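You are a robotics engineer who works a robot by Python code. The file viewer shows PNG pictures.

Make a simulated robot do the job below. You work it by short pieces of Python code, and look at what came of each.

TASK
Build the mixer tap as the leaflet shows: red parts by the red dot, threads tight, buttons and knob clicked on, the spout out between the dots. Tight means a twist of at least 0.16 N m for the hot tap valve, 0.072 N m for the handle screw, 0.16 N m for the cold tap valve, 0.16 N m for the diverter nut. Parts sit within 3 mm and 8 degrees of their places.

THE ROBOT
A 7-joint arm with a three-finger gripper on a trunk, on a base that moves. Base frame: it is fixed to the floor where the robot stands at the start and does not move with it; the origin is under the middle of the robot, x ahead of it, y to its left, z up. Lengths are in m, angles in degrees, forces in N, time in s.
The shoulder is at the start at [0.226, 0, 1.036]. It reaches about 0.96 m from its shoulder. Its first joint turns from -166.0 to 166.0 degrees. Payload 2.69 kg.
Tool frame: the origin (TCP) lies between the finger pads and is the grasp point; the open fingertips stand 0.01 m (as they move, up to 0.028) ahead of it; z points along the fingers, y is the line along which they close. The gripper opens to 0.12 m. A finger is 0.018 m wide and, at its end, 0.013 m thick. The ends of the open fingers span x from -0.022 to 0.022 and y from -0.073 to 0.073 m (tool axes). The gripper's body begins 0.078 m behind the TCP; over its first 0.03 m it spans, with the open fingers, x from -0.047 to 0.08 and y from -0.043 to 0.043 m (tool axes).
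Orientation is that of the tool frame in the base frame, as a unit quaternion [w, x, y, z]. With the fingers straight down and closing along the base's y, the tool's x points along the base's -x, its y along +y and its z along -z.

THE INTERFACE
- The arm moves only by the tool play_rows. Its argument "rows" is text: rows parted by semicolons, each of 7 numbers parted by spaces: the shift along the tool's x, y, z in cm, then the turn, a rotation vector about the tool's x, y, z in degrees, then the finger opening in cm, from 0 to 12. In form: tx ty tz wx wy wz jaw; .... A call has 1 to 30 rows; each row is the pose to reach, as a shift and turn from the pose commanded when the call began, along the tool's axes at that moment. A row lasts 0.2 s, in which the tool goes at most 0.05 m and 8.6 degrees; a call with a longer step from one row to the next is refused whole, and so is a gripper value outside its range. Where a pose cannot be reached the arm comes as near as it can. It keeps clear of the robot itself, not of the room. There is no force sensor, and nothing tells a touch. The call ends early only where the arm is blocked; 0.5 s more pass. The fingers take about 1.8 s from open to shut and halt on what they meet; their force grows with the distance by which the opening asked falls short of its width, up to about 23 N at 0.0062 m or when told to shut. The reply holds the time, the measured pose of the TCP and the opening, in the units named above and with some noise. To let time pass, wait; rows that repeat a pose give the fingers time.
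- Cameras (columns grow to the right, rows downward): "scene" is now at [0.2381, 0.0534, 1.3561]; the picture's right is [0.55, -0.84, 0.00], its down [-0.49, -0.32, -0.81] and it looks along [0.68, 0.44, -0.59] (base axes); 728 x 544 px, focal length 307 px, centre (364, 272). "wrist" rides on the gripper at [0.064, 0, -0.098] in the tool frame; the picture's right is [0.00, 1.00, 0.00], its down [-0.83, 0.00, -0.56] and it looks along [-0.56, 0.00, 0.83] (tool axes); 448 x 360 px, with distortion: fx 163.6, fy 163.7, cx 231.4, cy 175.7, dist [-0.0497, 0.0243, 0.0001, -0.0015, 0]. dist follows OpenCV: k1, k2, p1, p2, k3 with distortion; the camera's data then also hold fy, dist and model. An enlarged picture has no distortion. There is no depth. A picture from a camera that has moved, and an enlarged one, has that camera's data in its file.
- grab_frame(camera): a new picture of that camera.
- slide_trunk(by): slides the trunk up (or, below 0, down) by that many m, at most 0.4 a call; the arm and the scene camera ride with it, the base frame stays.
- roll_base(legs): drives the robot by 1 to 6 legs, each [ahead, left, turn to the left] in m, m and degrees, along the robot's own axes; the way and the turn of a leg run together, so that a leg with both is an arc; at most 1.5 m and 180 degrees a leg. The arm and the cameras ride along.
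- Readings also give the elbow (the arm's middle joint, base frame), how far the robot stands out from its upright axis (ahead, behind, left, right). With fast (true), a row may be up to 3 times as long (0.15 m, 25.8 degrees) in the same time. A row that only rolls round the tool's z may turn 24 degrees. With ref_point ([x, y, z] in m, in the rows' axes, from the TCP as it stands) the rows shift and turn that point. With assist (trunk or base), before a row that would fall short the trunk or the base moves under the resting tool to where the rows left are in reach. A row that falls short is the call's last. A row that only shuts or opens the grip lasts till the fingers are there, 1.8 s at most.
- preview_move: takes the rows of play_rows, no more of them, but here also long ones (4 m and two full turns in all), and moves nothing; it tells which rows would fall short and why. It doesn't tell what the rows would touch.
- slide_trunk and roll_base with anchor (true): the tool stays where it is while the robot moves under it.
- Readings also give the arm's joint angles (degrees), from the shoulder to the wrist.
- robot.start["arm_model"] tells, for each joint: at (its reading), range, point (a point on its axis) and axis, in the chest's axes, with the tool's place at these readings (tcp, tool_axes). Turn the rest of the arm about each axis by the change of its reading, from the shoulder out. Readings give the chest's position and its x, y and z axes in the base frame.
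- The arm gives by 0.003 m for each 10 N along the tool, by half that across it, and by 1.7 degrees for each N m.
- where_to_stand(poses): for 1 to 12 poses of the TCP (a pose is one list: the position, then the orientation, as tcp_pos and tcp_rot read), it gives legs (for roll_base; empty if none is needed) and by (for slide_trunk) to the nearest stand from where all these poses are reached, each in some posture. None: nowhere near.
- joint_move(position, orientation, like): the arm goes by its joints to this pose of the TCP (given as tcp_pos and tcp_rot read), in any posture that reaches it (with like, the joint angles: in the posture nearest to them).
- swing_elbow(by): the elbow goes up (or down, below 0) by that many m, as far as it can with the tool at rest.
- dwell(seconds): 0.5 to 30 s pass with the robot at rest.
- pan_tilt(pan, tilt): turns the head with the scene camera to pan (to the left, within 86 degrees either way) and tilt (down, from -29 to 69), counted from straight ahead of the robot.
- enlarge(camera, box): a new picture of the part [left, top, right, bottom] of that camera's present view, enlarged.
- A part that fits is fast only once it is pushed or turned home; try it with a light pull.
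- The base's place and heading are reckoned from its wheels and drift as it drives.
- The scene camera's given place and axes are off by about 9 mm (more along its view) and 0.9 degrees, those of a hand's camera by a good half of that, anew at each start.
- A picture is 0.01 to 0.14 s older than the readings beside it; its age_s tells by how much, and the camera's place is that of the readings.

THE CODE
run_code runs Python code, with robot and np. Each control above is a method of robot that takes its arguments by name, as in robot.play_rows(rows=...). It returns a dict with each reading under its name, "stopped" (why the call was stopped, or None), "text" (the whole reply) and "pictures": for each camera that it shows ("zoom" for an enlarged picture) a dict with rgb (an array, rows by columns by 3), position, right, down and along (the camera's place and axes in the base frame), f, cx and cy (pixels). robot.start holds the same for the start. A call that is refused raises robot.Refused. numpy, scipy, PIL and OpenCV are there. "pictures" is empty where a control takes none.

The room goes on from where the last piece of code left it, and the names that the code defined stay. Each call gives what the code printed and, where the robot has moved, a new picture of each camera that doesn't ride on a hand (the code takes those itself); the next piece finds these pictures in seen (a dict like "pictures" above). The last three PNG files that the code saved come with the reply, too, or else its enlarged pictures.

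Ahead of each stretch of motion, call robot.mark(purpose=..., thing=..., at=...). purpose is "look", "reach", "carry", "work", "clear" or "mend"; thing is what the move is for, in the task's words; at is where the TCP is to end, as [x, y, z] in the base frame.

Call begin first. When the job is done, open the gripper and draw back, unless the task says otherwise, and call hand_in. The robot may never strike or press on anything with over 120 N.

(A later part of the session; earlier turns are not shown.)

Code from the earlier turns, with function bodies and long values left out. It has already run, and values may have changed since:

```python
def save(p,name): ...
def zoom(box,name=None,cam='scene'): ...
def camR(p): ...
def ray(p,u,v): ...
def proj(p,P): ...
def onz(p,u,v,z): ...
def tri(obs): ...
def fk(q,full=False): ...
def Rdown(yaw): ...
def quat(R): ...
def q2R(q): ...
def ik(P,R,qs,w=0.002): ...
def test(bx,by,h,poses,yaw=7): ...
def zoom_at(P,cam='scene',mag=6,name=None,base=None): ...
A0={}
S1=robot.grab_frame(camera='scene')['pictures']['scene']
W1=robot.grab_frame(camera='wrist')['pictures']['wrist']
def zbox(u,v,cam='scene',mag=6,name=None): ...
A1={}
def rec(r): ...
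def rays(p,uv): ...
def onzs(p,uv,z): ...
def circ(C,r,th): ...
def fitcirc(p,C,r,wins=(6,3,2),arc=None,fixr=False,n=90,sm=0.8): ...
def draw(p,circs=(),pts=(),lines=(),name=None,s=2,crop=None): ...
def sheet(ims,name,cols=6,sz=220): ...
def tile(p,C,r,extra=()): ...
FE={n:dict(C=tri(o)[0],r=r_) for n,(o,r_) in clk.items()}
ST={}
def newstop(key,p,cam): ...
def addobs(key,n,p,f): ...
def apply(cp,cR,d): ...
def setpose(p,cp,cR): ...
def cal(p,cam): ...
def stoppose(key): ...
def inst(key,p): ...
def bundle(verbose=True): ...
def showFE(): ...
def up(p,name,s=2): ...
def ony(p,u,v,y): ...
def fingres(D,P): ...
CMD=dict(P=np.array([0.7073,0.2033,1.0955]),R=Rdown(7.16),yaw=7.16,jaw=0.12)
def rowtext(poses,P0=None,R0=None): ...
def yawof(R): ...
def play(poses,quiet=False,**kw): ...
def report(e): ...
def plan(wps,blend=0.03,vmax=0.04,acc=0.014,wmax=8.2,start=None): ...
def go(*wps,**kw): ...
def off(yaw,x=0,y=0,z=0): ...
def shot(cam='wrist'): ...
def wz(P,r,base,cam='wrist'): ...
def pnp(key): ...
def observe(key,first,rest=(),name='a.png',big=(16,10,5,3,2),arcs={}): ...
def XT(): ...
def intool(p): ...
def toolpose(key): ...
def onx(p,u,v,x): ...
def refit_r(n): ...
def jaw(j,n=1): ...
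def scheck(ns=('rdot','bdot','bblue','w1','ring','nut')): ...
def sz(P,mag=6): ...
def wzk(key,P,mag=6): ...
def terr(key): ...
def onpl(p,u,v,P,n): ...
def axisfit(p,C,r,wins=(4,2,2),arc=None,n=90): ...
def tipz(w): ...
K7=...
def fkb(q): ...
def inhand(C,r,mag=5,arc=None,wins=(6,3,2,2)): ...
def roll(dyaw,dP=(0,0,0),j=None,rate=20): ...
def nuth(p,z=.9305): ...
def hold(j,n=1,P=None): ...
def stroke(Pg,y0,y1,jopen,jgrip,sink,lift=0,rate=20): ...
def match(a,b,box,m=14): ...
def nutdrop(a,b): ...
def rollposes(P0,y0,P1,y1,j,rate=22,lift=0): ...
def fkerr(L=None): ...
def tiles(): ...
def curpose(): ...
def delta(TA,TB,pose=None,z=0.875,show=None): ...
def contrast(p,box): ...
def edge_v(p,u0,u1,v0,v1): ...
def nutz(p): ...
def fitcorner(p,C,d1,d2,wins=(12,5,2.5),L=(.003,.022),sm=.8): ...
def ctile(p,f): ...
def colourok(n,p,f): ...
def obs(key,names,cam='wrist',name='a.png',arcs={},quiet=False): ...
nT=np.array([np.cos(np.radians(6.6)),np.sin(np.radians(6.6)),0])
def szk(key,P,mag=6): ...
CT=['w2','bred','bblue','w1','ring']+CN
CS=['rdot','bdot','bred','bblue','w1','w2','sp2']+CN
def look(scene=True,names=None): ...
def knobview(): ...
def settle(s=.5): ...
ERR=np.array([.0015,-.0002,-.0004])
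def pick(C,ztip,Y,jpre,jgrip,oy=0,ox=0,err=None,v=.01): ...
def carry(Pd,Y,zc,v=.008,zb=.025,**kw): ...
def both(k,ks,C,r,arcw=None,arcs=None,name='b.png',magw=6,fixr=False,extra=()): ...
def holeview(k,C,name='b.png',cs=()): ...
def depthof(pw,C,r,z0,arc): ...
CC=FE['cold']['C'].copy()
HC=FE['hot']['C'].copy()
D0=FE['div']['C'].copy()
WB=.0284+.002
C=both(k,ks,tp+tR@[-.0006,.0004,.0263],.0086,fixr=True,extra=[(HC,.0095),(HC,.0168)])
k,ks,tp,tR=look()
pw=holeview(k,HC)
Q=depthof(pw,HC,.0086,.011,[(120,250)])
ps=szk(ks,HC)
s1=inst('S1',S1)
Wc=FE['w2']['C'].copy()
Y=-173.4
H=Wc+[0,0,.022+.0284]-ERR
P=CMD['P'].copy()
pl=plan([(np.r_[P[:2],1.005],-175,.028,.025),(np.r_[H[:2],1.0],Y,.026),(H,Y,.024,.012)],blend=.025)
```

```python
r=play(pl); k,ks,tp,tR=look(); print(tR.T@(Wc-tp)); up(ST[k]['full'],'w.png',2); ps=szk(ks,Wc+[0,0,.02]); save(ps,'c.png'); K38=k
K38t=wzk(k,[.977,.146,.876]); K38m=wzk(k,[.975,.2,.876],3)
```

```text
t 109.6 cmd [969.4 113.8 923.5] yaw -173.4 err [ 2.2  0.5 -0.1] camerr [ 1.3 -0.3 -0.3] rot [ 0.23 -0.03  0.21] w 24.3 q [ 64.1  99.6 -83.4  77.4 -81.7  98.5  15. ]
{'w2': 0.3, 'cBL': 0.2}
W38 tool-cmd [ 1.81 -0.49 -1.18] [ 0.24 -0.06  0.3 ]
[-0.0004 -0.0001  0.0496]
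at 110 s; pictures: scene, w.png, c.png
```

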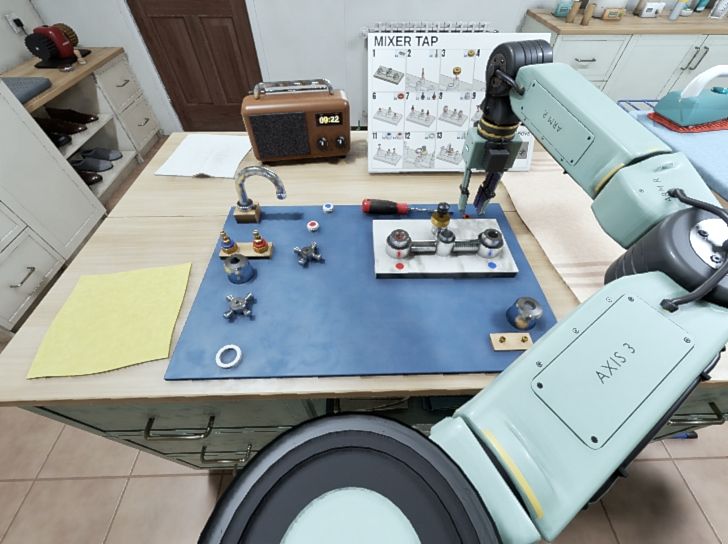

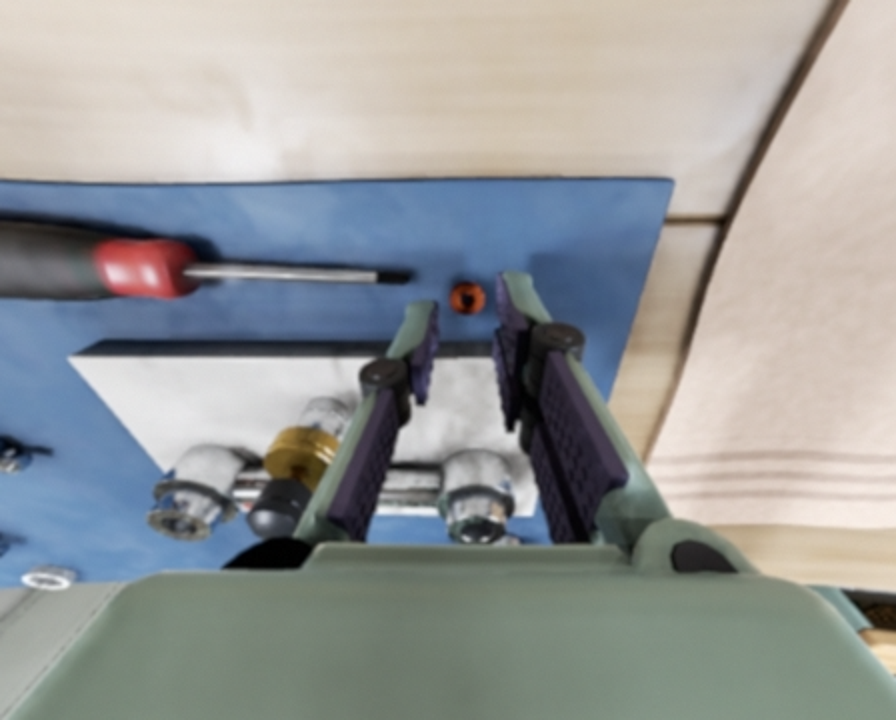

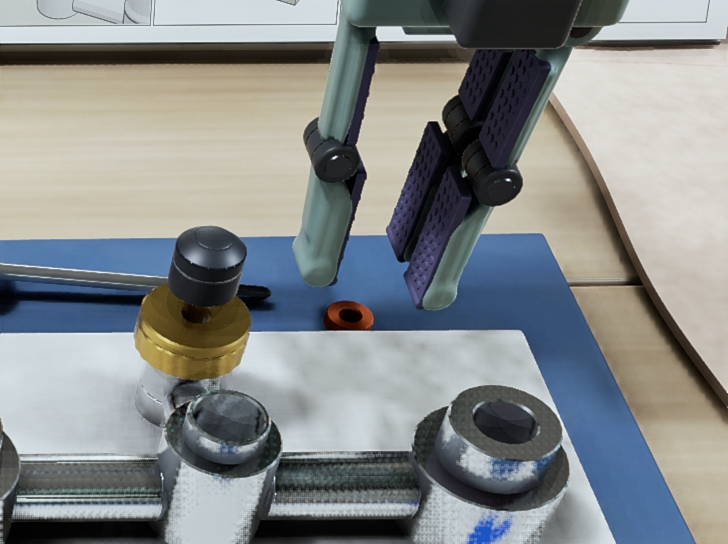

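```python
r=pick(Wc,Wc[2]-.003,Y,.023,.012,oy=.0005,err=np.array([.0016,-.0002,0]),v=.008)
for L in (CT,CS): L.remove('w2')
pw,f=inhand([0,.0005,.0256],.00865,mag=6)
Y=-175; Pd=CC+[0,0,.004+WB]-off(Y,-.0003,.0004)-np.array([.0011,.0005,0])
robot.mark(purpose='carry',thing='orange washer for the cold side',at=list(Pd-[0,0,.006]))
r=carry(Pd,Y,.982)
k,ks,tp,tR=look(); C=both(k,ks,tp+tR@[0,.0005,.0256],.0086,fixr=True,extra=[(CC,.0095),(CC,.0168)]); print((C-CC)*1e3, 'tips',(tp[2]-.0284-CC[2])*1e3)
```

```text
t 111.3 cmd [969.3 114.3 898.1] yaw -173.4 err [-0.1 -1.9 -0.5] camerr [ 2.1 -1.2 -1.3] rot [ 0.03 -0.04  0.19] w 15.7 q [ 64.6  97.8 -84.9  78.8 -83.2  96.5  15.5]
in hand [-0.11  0.65 25.6 ] r 9.3 0.73
t 113.4 cmd [856.1  93.7 962.2] yaw -175.0 err [2.1 1.1 1.1] camerr [1.7 0.9 0.5] rot [ 0.   -0.08  0.27] w 15.7 q [ 82.5 104.4 -78.4  99.5 -73.7  98.7  21.7]
{'rdot': 0.0, 'cBR': 0.2}
W39 tool-cmd [ 2.44  1.3  -0.17] [ 0.01 -0.13  0.34]
centre [859.55  94.21 936.57] [0.2, 0.2] r 8.6 8.6 inl 0.71 0.66 in tool [ 0.84  0.83 25.48]
[2.5779 0.4813 8.7448] tips 5.825363940725414
at 113 s; pictures: scene, b.png
```

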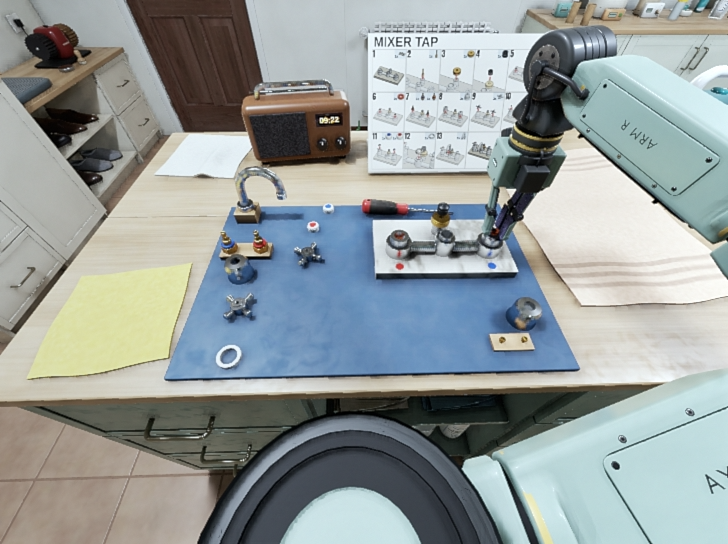

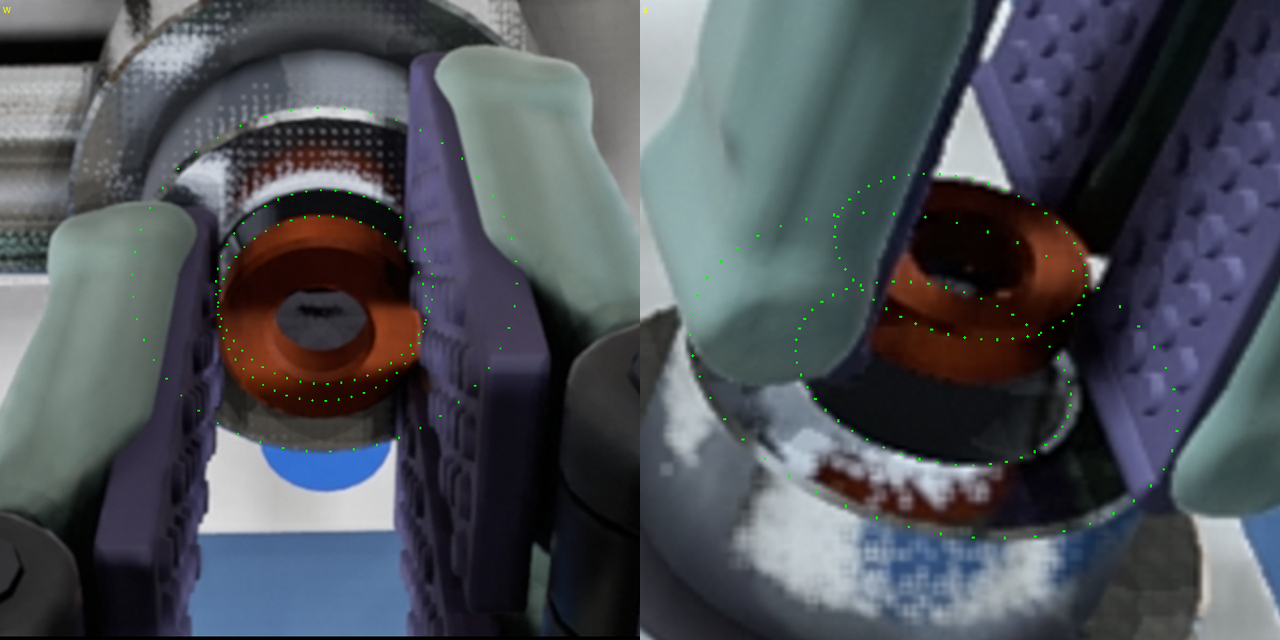

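```python
C=both(k,ks,tp+tR@[-.0002,.0006,.0243],.0086,fixr=True,arcw=[(110,260)],arcs=[(-110,20)],extra=[(CC,.0095),(CC,.0168)]); print((C-CC)*1e3)
```

```text
centre [858.21  94.06 937.37] [0.1, 0.1] r 8.6 8.6 inl 0.83 0.89 in tool [-0.5   0.85 24.68]
[1.2444 0.3304 9.5479]
at 113 s; pictures: b.png
```

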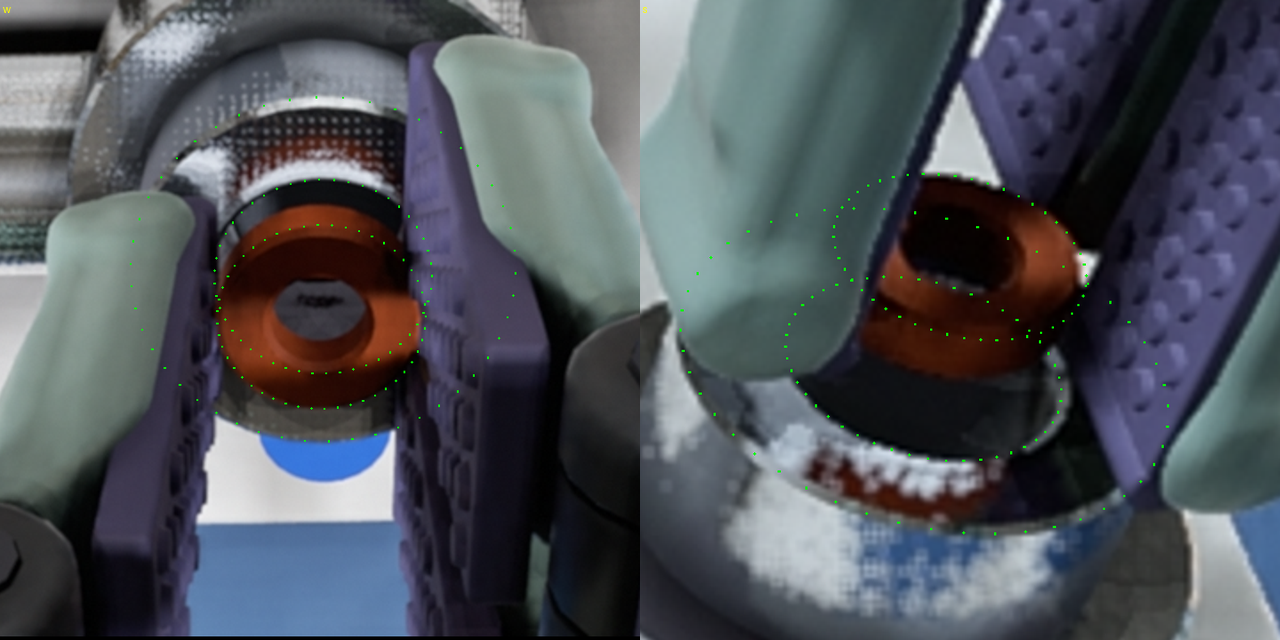

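```python
r=go((CMD['P']+[-.0006,-.0001,-.0055],Y,.012,.003))
k,ks,tp,tR=look(); C=both(k,ks,tp+tR@[-.0005,.0008,.0247],.0086,fixr=True,arcw=[(110,260)],arcs=[(-110,20)],extra=[(CC,.0095),(CC,.0168)]); print((C-CC)*1e3, 'tips',(tp[2]-.0284-CC[2])*1e3)
```

```text
t 114.1 cmd [855.5  93.6 956.7] yaw -175.0 err [0.3 0.9 1.7] camerr [ 1.2  1.3 -0.3] rot [ 0.04 -0.07  0.42] w 15.7 q [ 82.9 104.  -78.7  99.9 -74.1  98.3  21.7]
{'rdot': 0.0, 'cBR': 0.2}
W40 tool-cmd [ 1.76 -0.01  0.57] [-0.   -0.08  0.38]
centre [857.04  92.92 932.77] [0.1, 0.1] r 8.6 8.6 inl 0.88 0.66 in tool [-0.35  0.6  24.52]
[ 0.068  -0.8135  4.951 ] tips 1.073811693202753
at 114 s; pictures: scene, b.png
```

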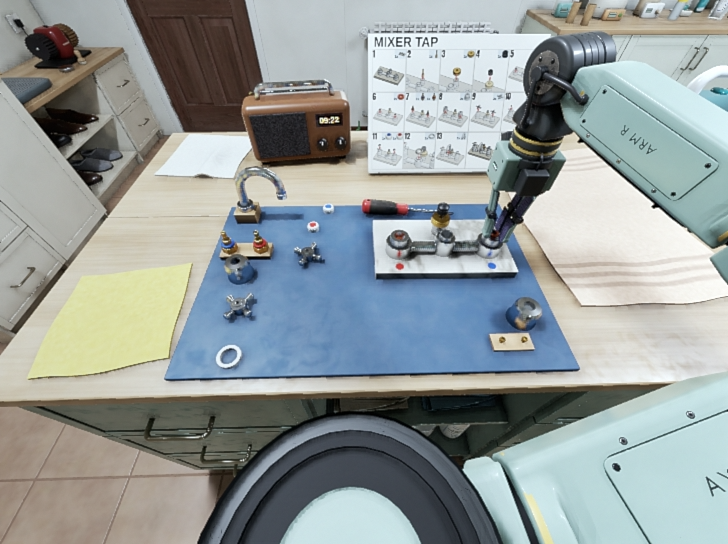

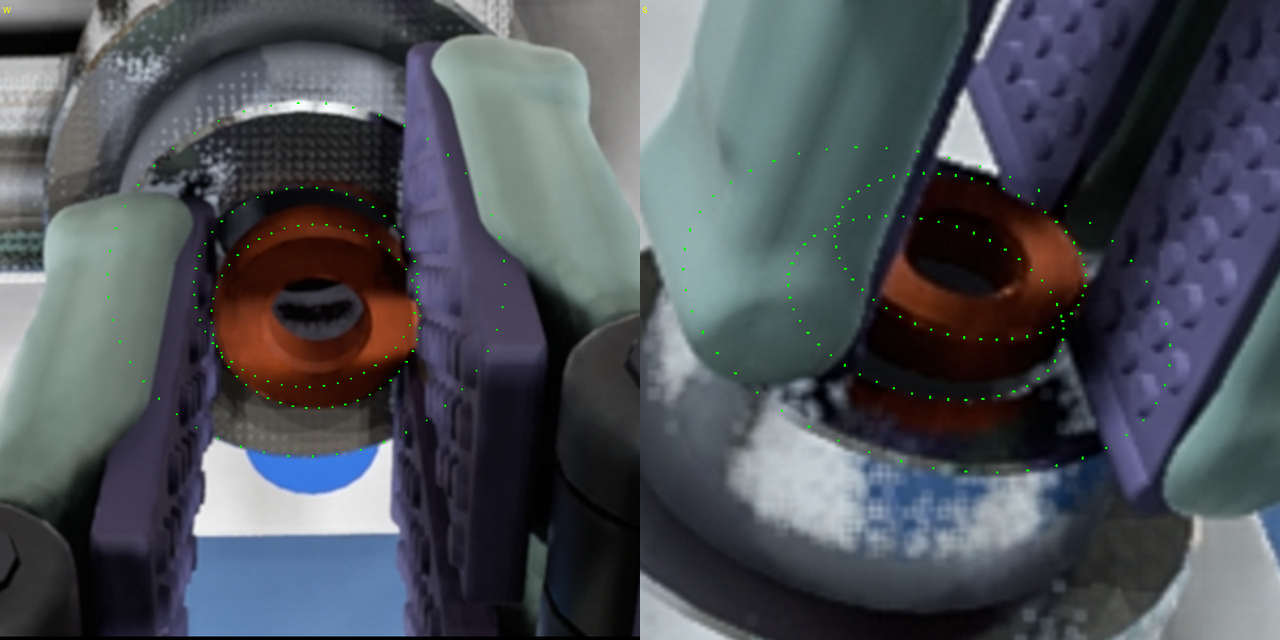

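```python
P0=CMD['P'].copy(); d=np.array([0,.0007,-.0013])
r=play([(P0+d*[1,1,.5],CMD['R'],.012),(P0+d,CMD['R'],.012),(P0+d,CMD['R'],.012)])
k,ks,tp,tR=look(); C=both(k,ks,tp+tR@[-.0004,.0007,.0246],.0086,fixr=True,arcw=[(110,260)],arcs=[(-110,20)],extra=[(CC,.0095),(CC,.0168)]); print((C-CC)*1e3, 'tips',(tp[2]-.0284-CC[2])*1e3)
```

```text
t 114.8 cmd [855.5  94.3 955.4] yaw -175.0 err [0.3 0.3 3. ] camerr [1.1 0.6 1. ] rot [-0.01 -0.16  0.41] w 15.7 q [ 82.9 104.  -78.7 100.  -74.2  98.3  21.7]
{'rdot': 0.0, 'cBR': 0.2}
W41 tool-cmd [ 1.7  -0.63  1.85] [-0.06 -0.18  0.35]
centre [857.19  93.06 932.99] [0.1, 0.1] r 8.6 8.6 inl 0.89 0.64 in tool [-0.17  0.53 24.29]
[ 0.2264 -0.6691  5.1626] tips 1.0505574474093393
at 115 s; pictures: scene, b.png
```

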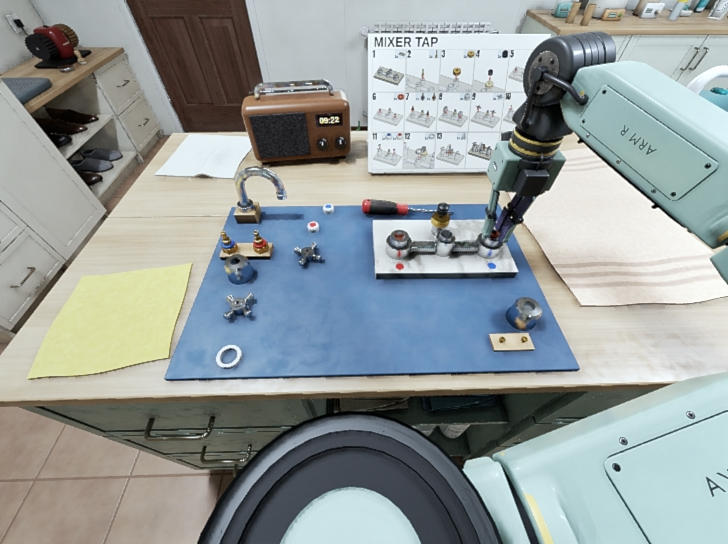

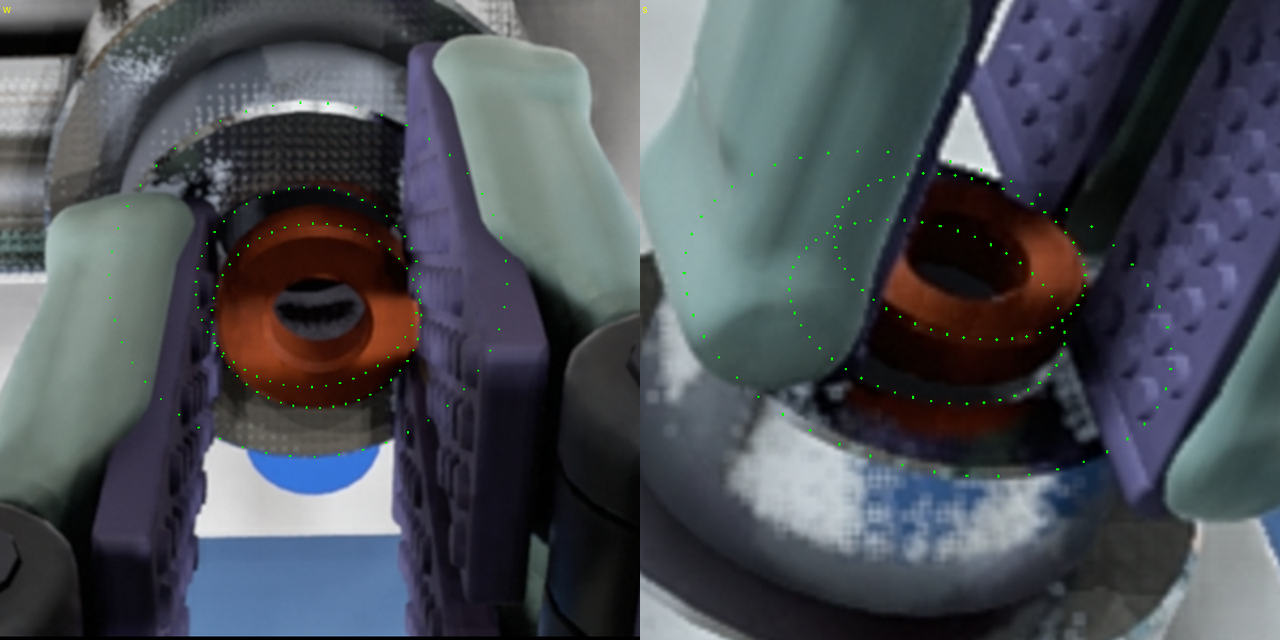

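```python
TIP=.0295; P0=CMD['P'].copy(); d=np.array([0,.0001,.0024])
r=play([(P0+d*.7,CMD['R'],.012),(P0+d,CMD['R'],.012),(P0+d,CMD['R'],.012)])
k,ks,tp,tR=look(); C=both(k,ks,tp+tR@[-.0004,.0007,.0246],.0086,fixr=True,arcw=[(110,260)],arcs=[(-110,20)],extra=[(CC,.0095),(CC,.0168)]); print((C-CC)*1e3, 'tips',(tp[2]-TIP-CC[2])*1e3)
```

```text
t 115.5 cmd [855.5  94.4 957.8] yaw -175.0 err [0.8 0.8 0.2] camerr [ 1.2  1.1 -1. ] rot [ 0.06 -0.09  0.38] w 15.7 q [ 82.8 104.  -78.7 100.1 -74.   98.3  21.9]
{'rdot': 0.0, 'cBR': 0.1}
W42 tool-cmd [ 1.51  0.48 -0.61] [ 0.03 -0.1   0.38]
centre [856.73  94.08 932.64] [0.1, 0.1] r 8.6 8.6 inl 0.81 0.84 in tool [-0.43  0.73 24.56]
[-0.2398  0.3516  4.8211] tips -0.11478093628092267
at 116 s; pictures: scene, b.png
```

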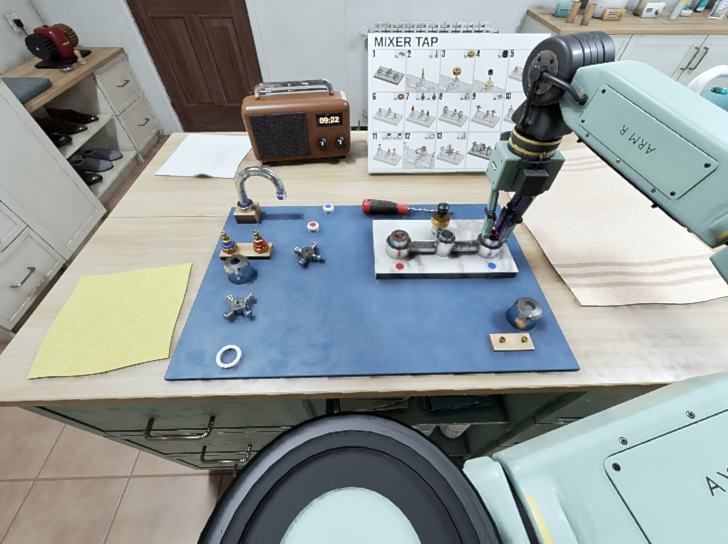

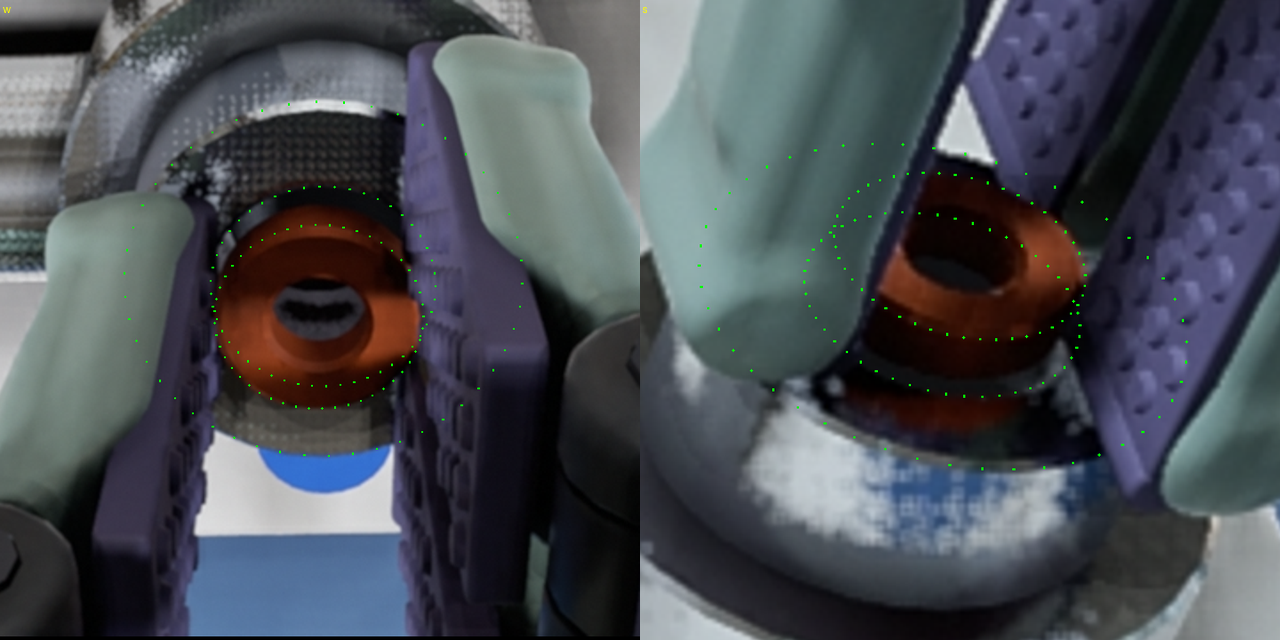

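```python
robot.mark(purpose='clear',thing='orange washer for the cold side',at=list(CMD['P']+[0,0,.03]))
r=play(hold(.028)); k,ks,tp,tR=look(); pw=holeview(k,CC); Q=depthof(pw,CC,.0086,.011,[(120,250)]); holeview(k,CC,'b.png',cs=[(Q,.0086),(Q,.0042)])
pv=szk(ks,[.8185,.558,.905]); pr7=inst('W7',K7['vr']); pb7=inst('W7',K7['vb'])
VR=tri([(pr7,44+328*.6,353*.6),(inst('S1',A1['valves']),307,161),(inst('S0',A0['valves']),357,187)]); VB=tri([(pb7,44+(1052-600)*.6,337*.6),(inst('S1',A1['valves']),110,164),(inst('S0',A0['valves']),247,159)]); print(VR,VB)
draw(pv,crop=[200,160,540,400],s=4,name='c.png');
```

```text
t 116.9 cmd [855.5  94.4 957.8] yaw -175.0 err [-0.   0.2  0.9] camerr [1.4 0.  0. ] rot [-0.01 -0.12  0.39] w 28.1 q [ 83.  104.  -78.6 100.2 -74.   98.3  21.8]
{'rdot': 0.0, 'cBR': 0.0}
W43 tool-cmd [ 1.18 -0.05 -0.03] [-0.01 -0.12  0.38]
depth 11.3 side [ 0. -0.] 1.0
(array([0.8219, 0.5273, 0.926 ]), [0.1, 0.2, 0.1]) (array([0.8144, 0.5867, 0.9259]), [0.1, 0.1, 0.1])
at 117 s; pictures: scene, b.png, c.png
```

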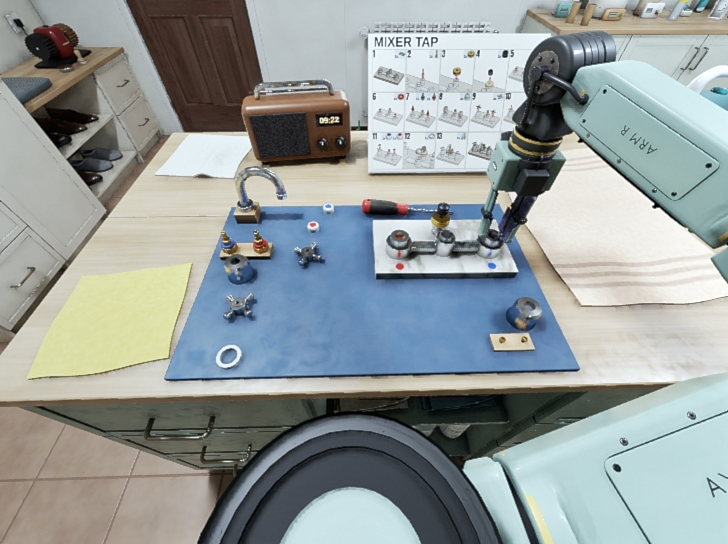

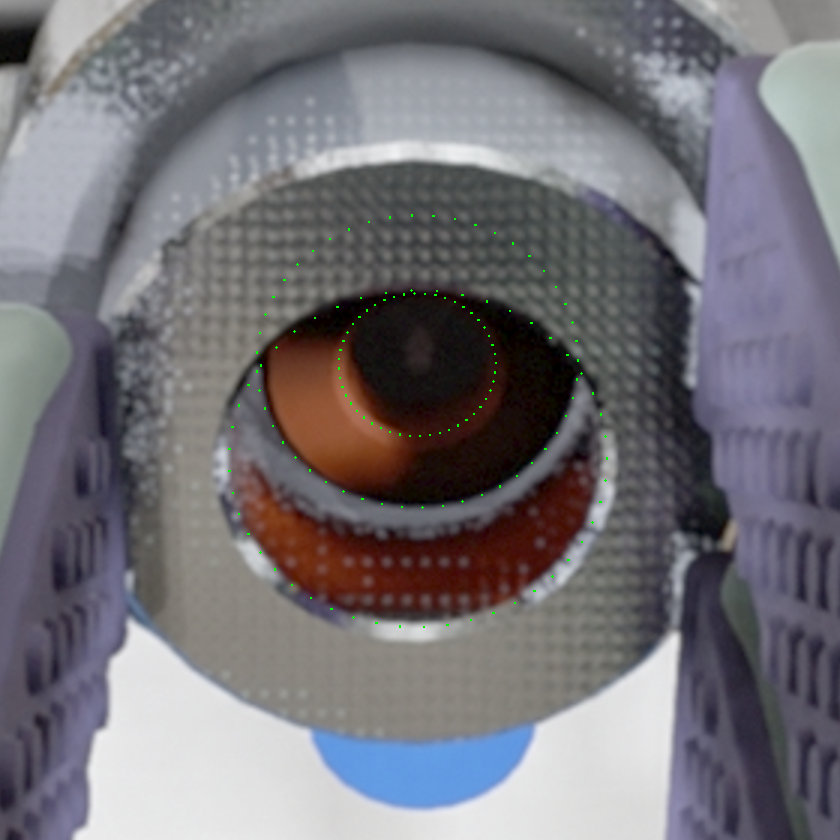

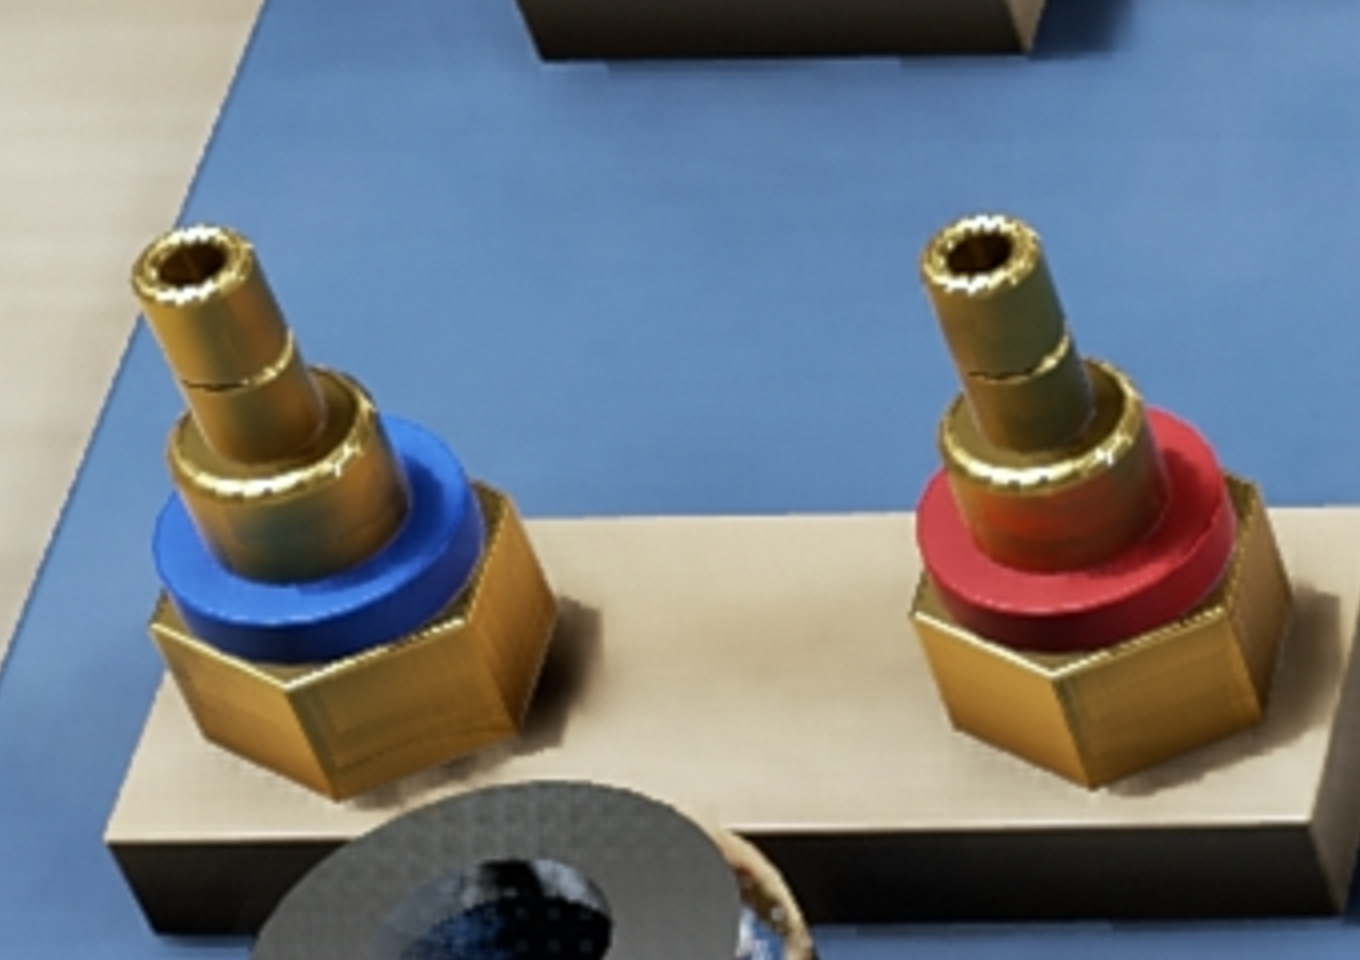

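```python
sp=lambda u,v:(pv,200+u/4,160+v/4); wr=lambda u,v:(pr7,44+u*.6,v*.6); wb=lambda u,v:(pb7,44+(u-600)*.6,v*.6)
for lab,V,prs in (('red',VR[0],[(sp(1056,680),wr(291,60)),(sp(912,615),wr(451,171)),(sp(1228,607),wr(128,172)),(sp(1253,483),wr(127,374))]),('blue',VB[0],[(sp(290,688),wb(888,93)),(sp(472,610),wb(722,187)),(sp(500,490),wb(682,352)),(sp(334,798),wb(820,87)),(sp(518,730),wb(668,172)),(sp(556,608),wb(634,332))])):
    for o in prs:
        P,e=tri(list(o)); d=P-V; print(lab,(P*1e3).round(1),e,'r %.1f ang %.1f'%(np.hypot(*d[:2])*1e3,np.degrees(np.arctan2(d[1],d[0]))))
for n,V,pw_ in (('vr',VR[0],pr7),('vb',VB[0],pb7)):
    f=fitcirc(pw_,np.r_[V[:2],.8965],.0125,wins=(14,6,3,2)); g=fitcirc(pv,np.r_[V[:2],.8965],.0125,wins=(5,3,2),arc=[(60,300)]); P,e=tri([(pw_,*f['uv']),(pv,*g['uv'])]); print(n,P,e,f['r'],g['r'],f['inl'],g['inl']); FE[n]=dict(C=P,r=g['r'])
V=VR[0]; cs=[(FE['vr']['C'],FE['vr']['r']),(np.r_[V[:2],.9065],.008),(np.r_[V[:2],.925],.0048),(np.r_[V[:2],.915],.0048)]
draw(pv,cs,crop=[400,190,540,380],s=6,name='c.png');
```

```text
red [808.  525.6 893. ] [0.2, 0.2] r 14.0 ang -172.7
red [813.6 539.  893.3] [0.1, 0.1] r 14.3 ang 125.5
red [816.7 514.4 893.4] [0.4, 0.4] r 13.9 ang -111.9
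red [830.8 516.5 893.3] [0.1, 0.1] r 14.1 ang -50.4
blue [800.5 585.  893.5] [0.2, 0.2] r 14.0 ang -172.8
blue [809.1 573.  894.8] [0.2, 0.2] r 14.7 ang -111.1
blue [822.9 575.6 894.2] [0.2, 0.2] r 14.0 ang -52.6
blue [800.4 585.5 880.8] [0.0, 0.0] r 14.1 ang -174.9
blue [809.  573.6 881.1] [0.2, 0.2] r 14.2 ang -112.6
blue [823.6 576.2 880. ] [0.2, 0.2] r 14.0 ang -49.0
vr [0.8226 0.5279 0.8934] [0.3, 0.3] 0.012261031997603936 0.012329578656204118 0.5333333333333333 0.6111111111111112
vb [0.815  0.588  0.8938] [0.2, 0.2] 0.012800062942721723 0.012664410971448234 0.45555555555555555 0.6888888888888889
at 117 s; pictures: c.png
```

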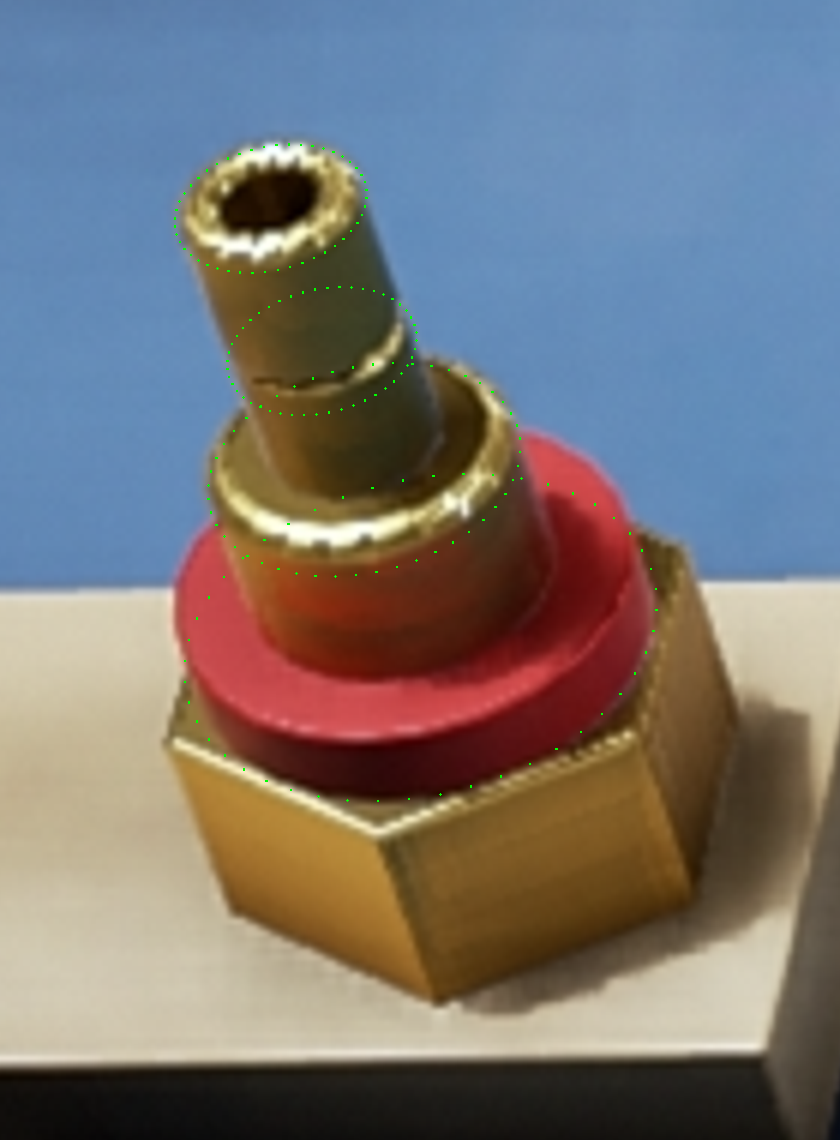

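```python
del FE['vr'],FE['vb']
VRc=VR[0].copy(); VBc=VB[0].copy(); Y=6.6; ERRL=np.array([.0009,-.0002,-.0006])
robot.mark(purpose='reach',thing='hot tap valve',at=list(np.r_[VRc[:2],.912]))
H=np.r_[VRc[:2],.912+.0284]-ERRL; P=CMD['P'].copy()
pl=plan([(np.r_[P[:2],.995],-168,.03,.025),(np.r_[.79,.25,.995],-100,.036),(np.r_[H[:2],.985],Y-4,.04),(H,Y,.04,.012)],blend=.03,wmax=8.4); print(len(pl),robot.preview_move(rows=rowtext(pl))['text'])
r=play(pl,_long=True); k,ks,tp,tR=look(scene=False,names=['bred','bblue','sh1','cBL','cFL']); up(ST[k]['full'],'w.png',2)
pw=wzk(k,np.r_[VRc[:2],.905]); f=fitcirc(pw,VRc,.0027,wins=(10,5,2,2)); print(f['C']-VRc,f['r'],f['inl'])
def hexl(C,z,a0,R=.0143): return [np.r_[C[:2]+R*np.array([np.cos(np.radians(a0+60*i)),np.sin(np.radians(a0+60*i))]),z] for i in range(7)]
draw(pw,[(f['C'],f['r']),(np.r_[VRc[:2],.8975],.0122)],lines=[hexl(VRc,.8935,6.6)],name='b.png',s=3);
```

```text
25 would fall short: row 24, 25 (row 24: joint 2, 7 at its end (1 is at the shoulder); short by 0.003 m and 74.0 degrees; another posture of the arm reaches the last pose; with assist the robot looks for a place from which the rows are in reach)
t 122.5 cmd [821.  527.5 941. ] yaw 6.6 err [-1.5  1.   0.5] camerr [-0.5 -2.   0.4] rot [0.14 0.13 0.28] w 40.1 q [  31.6  102.7  -78.8  104.3  -74.7   97.3 -104.5]
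{'bred': 0.1, 'bblue': 0.3, 'sh1': 0.4, 'cBL': 5.0}
W44 tool-cmd [-0.51 -0.54  0.45] [0.14 0.19 0.25]
[0.0005 0.0007 0.    ] 0.0035170296257486466 0.5666666666666667
at 123 s; pictures: scene, w.png, b.png
```

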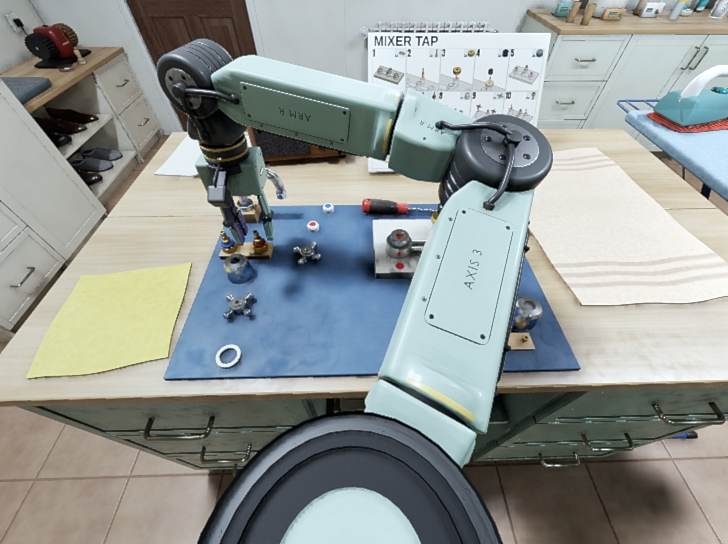

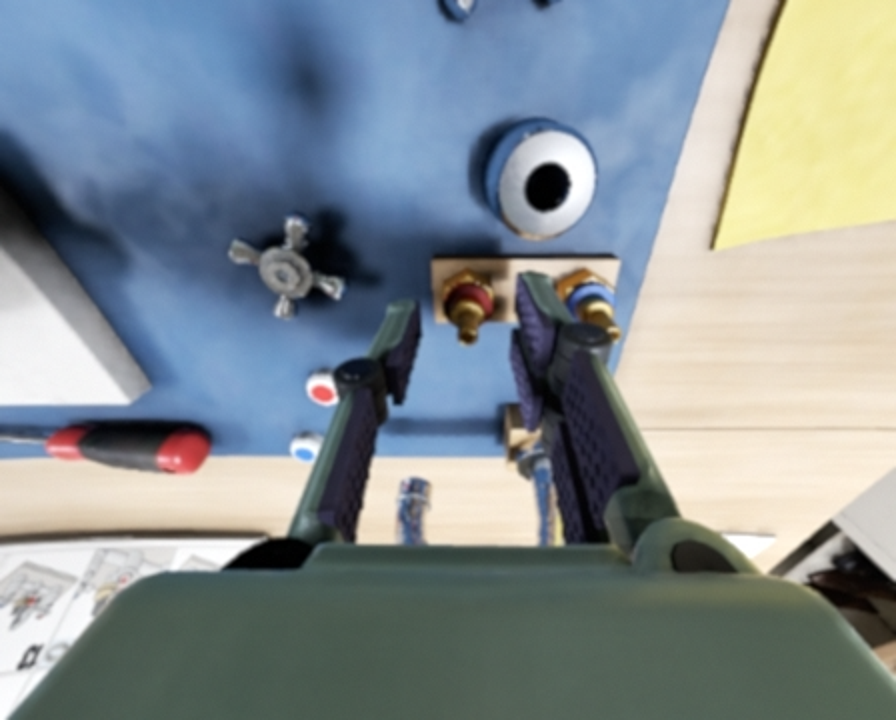

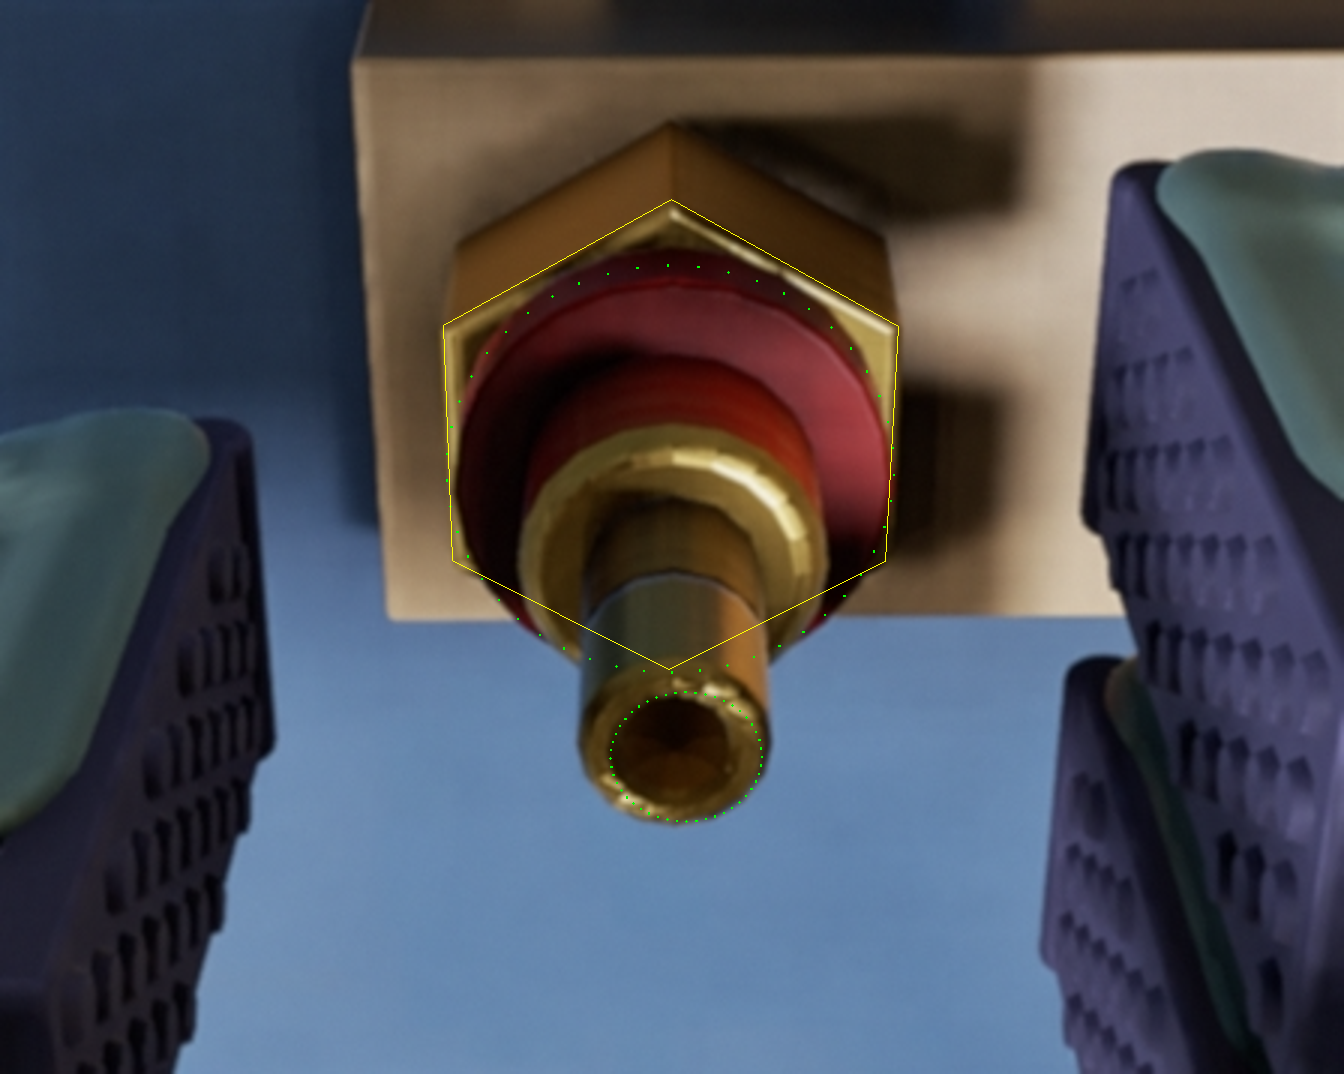

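```python
ST[k]['obs'].pop('cBL'); pnp(k); terr(k)
Vp=VRc+[.0003,.0002,0]
r=pick(Vp,.8841,Y,.034,.016,err=np.array([.0005,-.0003,0]),v=.01)
def vhand(zr):
    pw=intool(zbox(*proj(intool(W1),np.array([0,0,.005])),'wrist',5)); return pw
pv0=vhand(0)
VBOT=.9125-.8685   # spigot end below the TCP
Pd=HC+[0,0,.005+VBOT]-ERR
robot.mark(purpose='carry',thing='hot tap valve',at=list(Pd-[0,0,.014]))
P=CMD['P'].copy()
r=go((P+[0,0,.02],Y,.016,.008),(np.r_[P[:2],.99],Y,.016,.03),(np.r_[Pd[:2],1.0],Y,.016),(Pd,Y,.016,.008),blend=.02)
k,ks,tp,tR=look(); pw=wzk(k,tp+tR@[0,0,.018],5); ps=szk(ks,HC+[0,0,.025]); up(pw,'b.png'); draw(ps,crop=[264,152,464,392],s=4,name='c.png');
```

```text
W44 tool-cmd [-0.5  -0.6   0.48] [0.21 0.17 0.25]
t 124.6 cmd [821.7 527.8 912.5] yaw 6.6 err [-0.7  0.8 -0.3] camerr [-0.1 -1.3 -1.6] rot [0.08 0.14 0.28] w 25.1 q [  31.8  100.6  -81.5  105.6  -77.3   95.1 -104.2]
t 127.8 cmd [835.9 262.8 977.2] yaw 6.6 err [ 0.1 -1.4  1.3] camerr [ 0.9 -0.9 -0.5] rot [0.13 0.05 0.31] w 25.1 q [  69.2  104.1  -72.3  110.6  -70.1  100.9 -133.9]
{'rdot': 0.2, 'bdot': 0.1, 'bred': 0.1, 'cFL': 7.8, 'cBR': 0.3}
W45 tool-cmd [ 0.94 -1.31 -0.61] [0.14 0.08 0.33]
at 128 s; pictures: scene, b.png, c.png
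```

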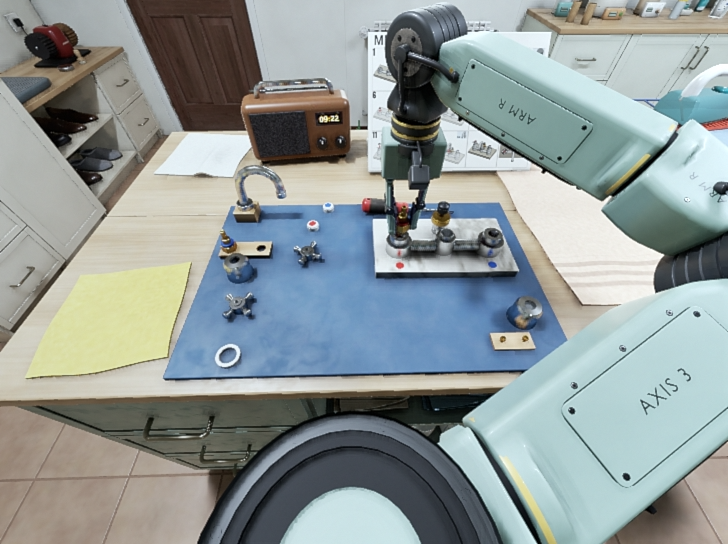

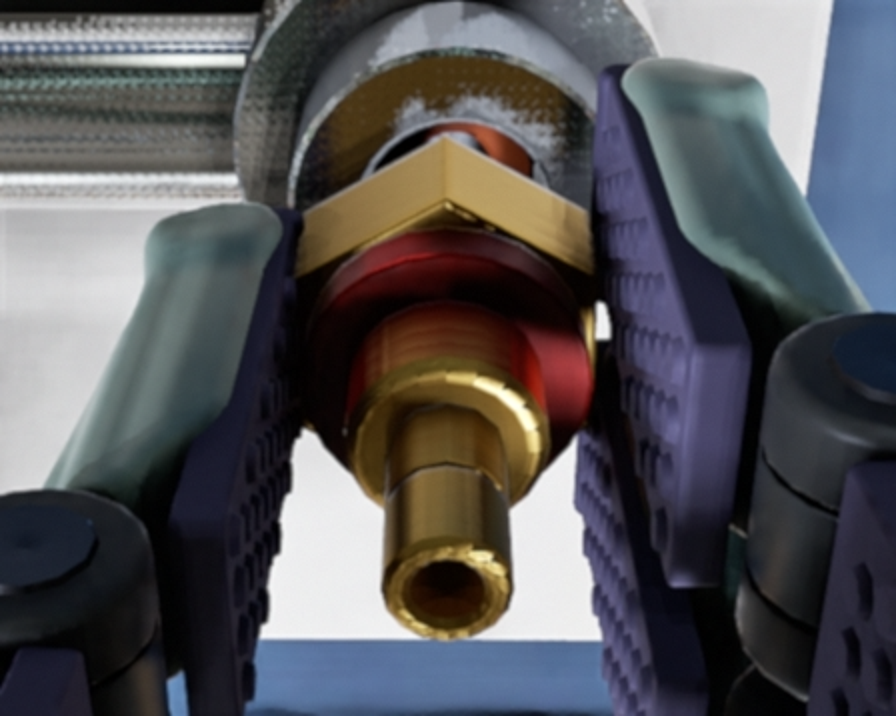

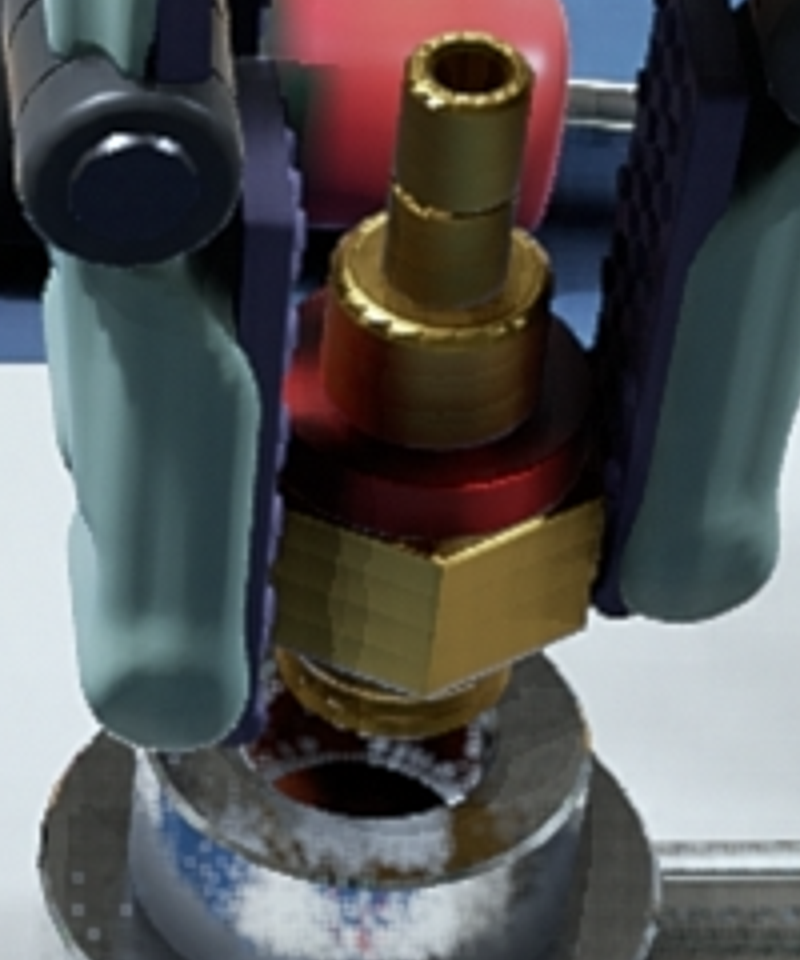

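```python
ST[k]['obs'].pop('cFL'); pnp(k); tp,tR=terr(k); pw=inst(k,pw)
def t2(a,b,crop=(264,152),s=4,sw=2):
    P,e=tri([(pw,a[0]/sw,a[1]/sw),(ps,crop[0]+b[0]/s,crop[1]+b[1]/s)]); print((P*1e3).round(1),e,'tool',(tR.T@(P-tp)*1e3).round(1)); return P
A=t2((448,591),(470,66)); B=t2((445,199),(441,561)); Cc=t2((445,133),(428,695))
ax=(B+Cc)/2+nT*.0143; print('axis at hex',(ax-HC)*1e3,'top',(A-HC)*1e3)
Q,rr,i=axisfit(ps,np.r_[ax[:2],Cc[2]-.010],.0088,wins=(6,3,2),arc=[(130,240)]); print(Q,rr,i)
draw(ps,[(Q,rr),(HC,.0095),(A-[0,0,.001],.0046)],lines=[hexl(ax,Cc[2],6.6),hexl(ax,B[2],6.6)],crop=[264,152,464,392],s=4,name='c.png');
```

```text
W45 tool-cmd [ 0.96 -1.32 -0.61] [0.14 0.07 0.32]
[835.7 261.4 991.7] [0.1, 0.1] tool [  1.2   0.1 -15.1]
[822.3 259.8 958.6] [0.2, 0.2] tool [14.6 -0.1 18. ]
[821.7 259.6 946.4] [0.0, 0.0] tool [15.2 -0.2 30.2]
axis at hex [-1.1614 -1.3342 24.6982] top [-1.739  -1.2135 63.8943]
[0.8363 0.2616 0.936 ] 0.008316140144273303 0.8111111111111111
at 128 s; pictures: c.png
```

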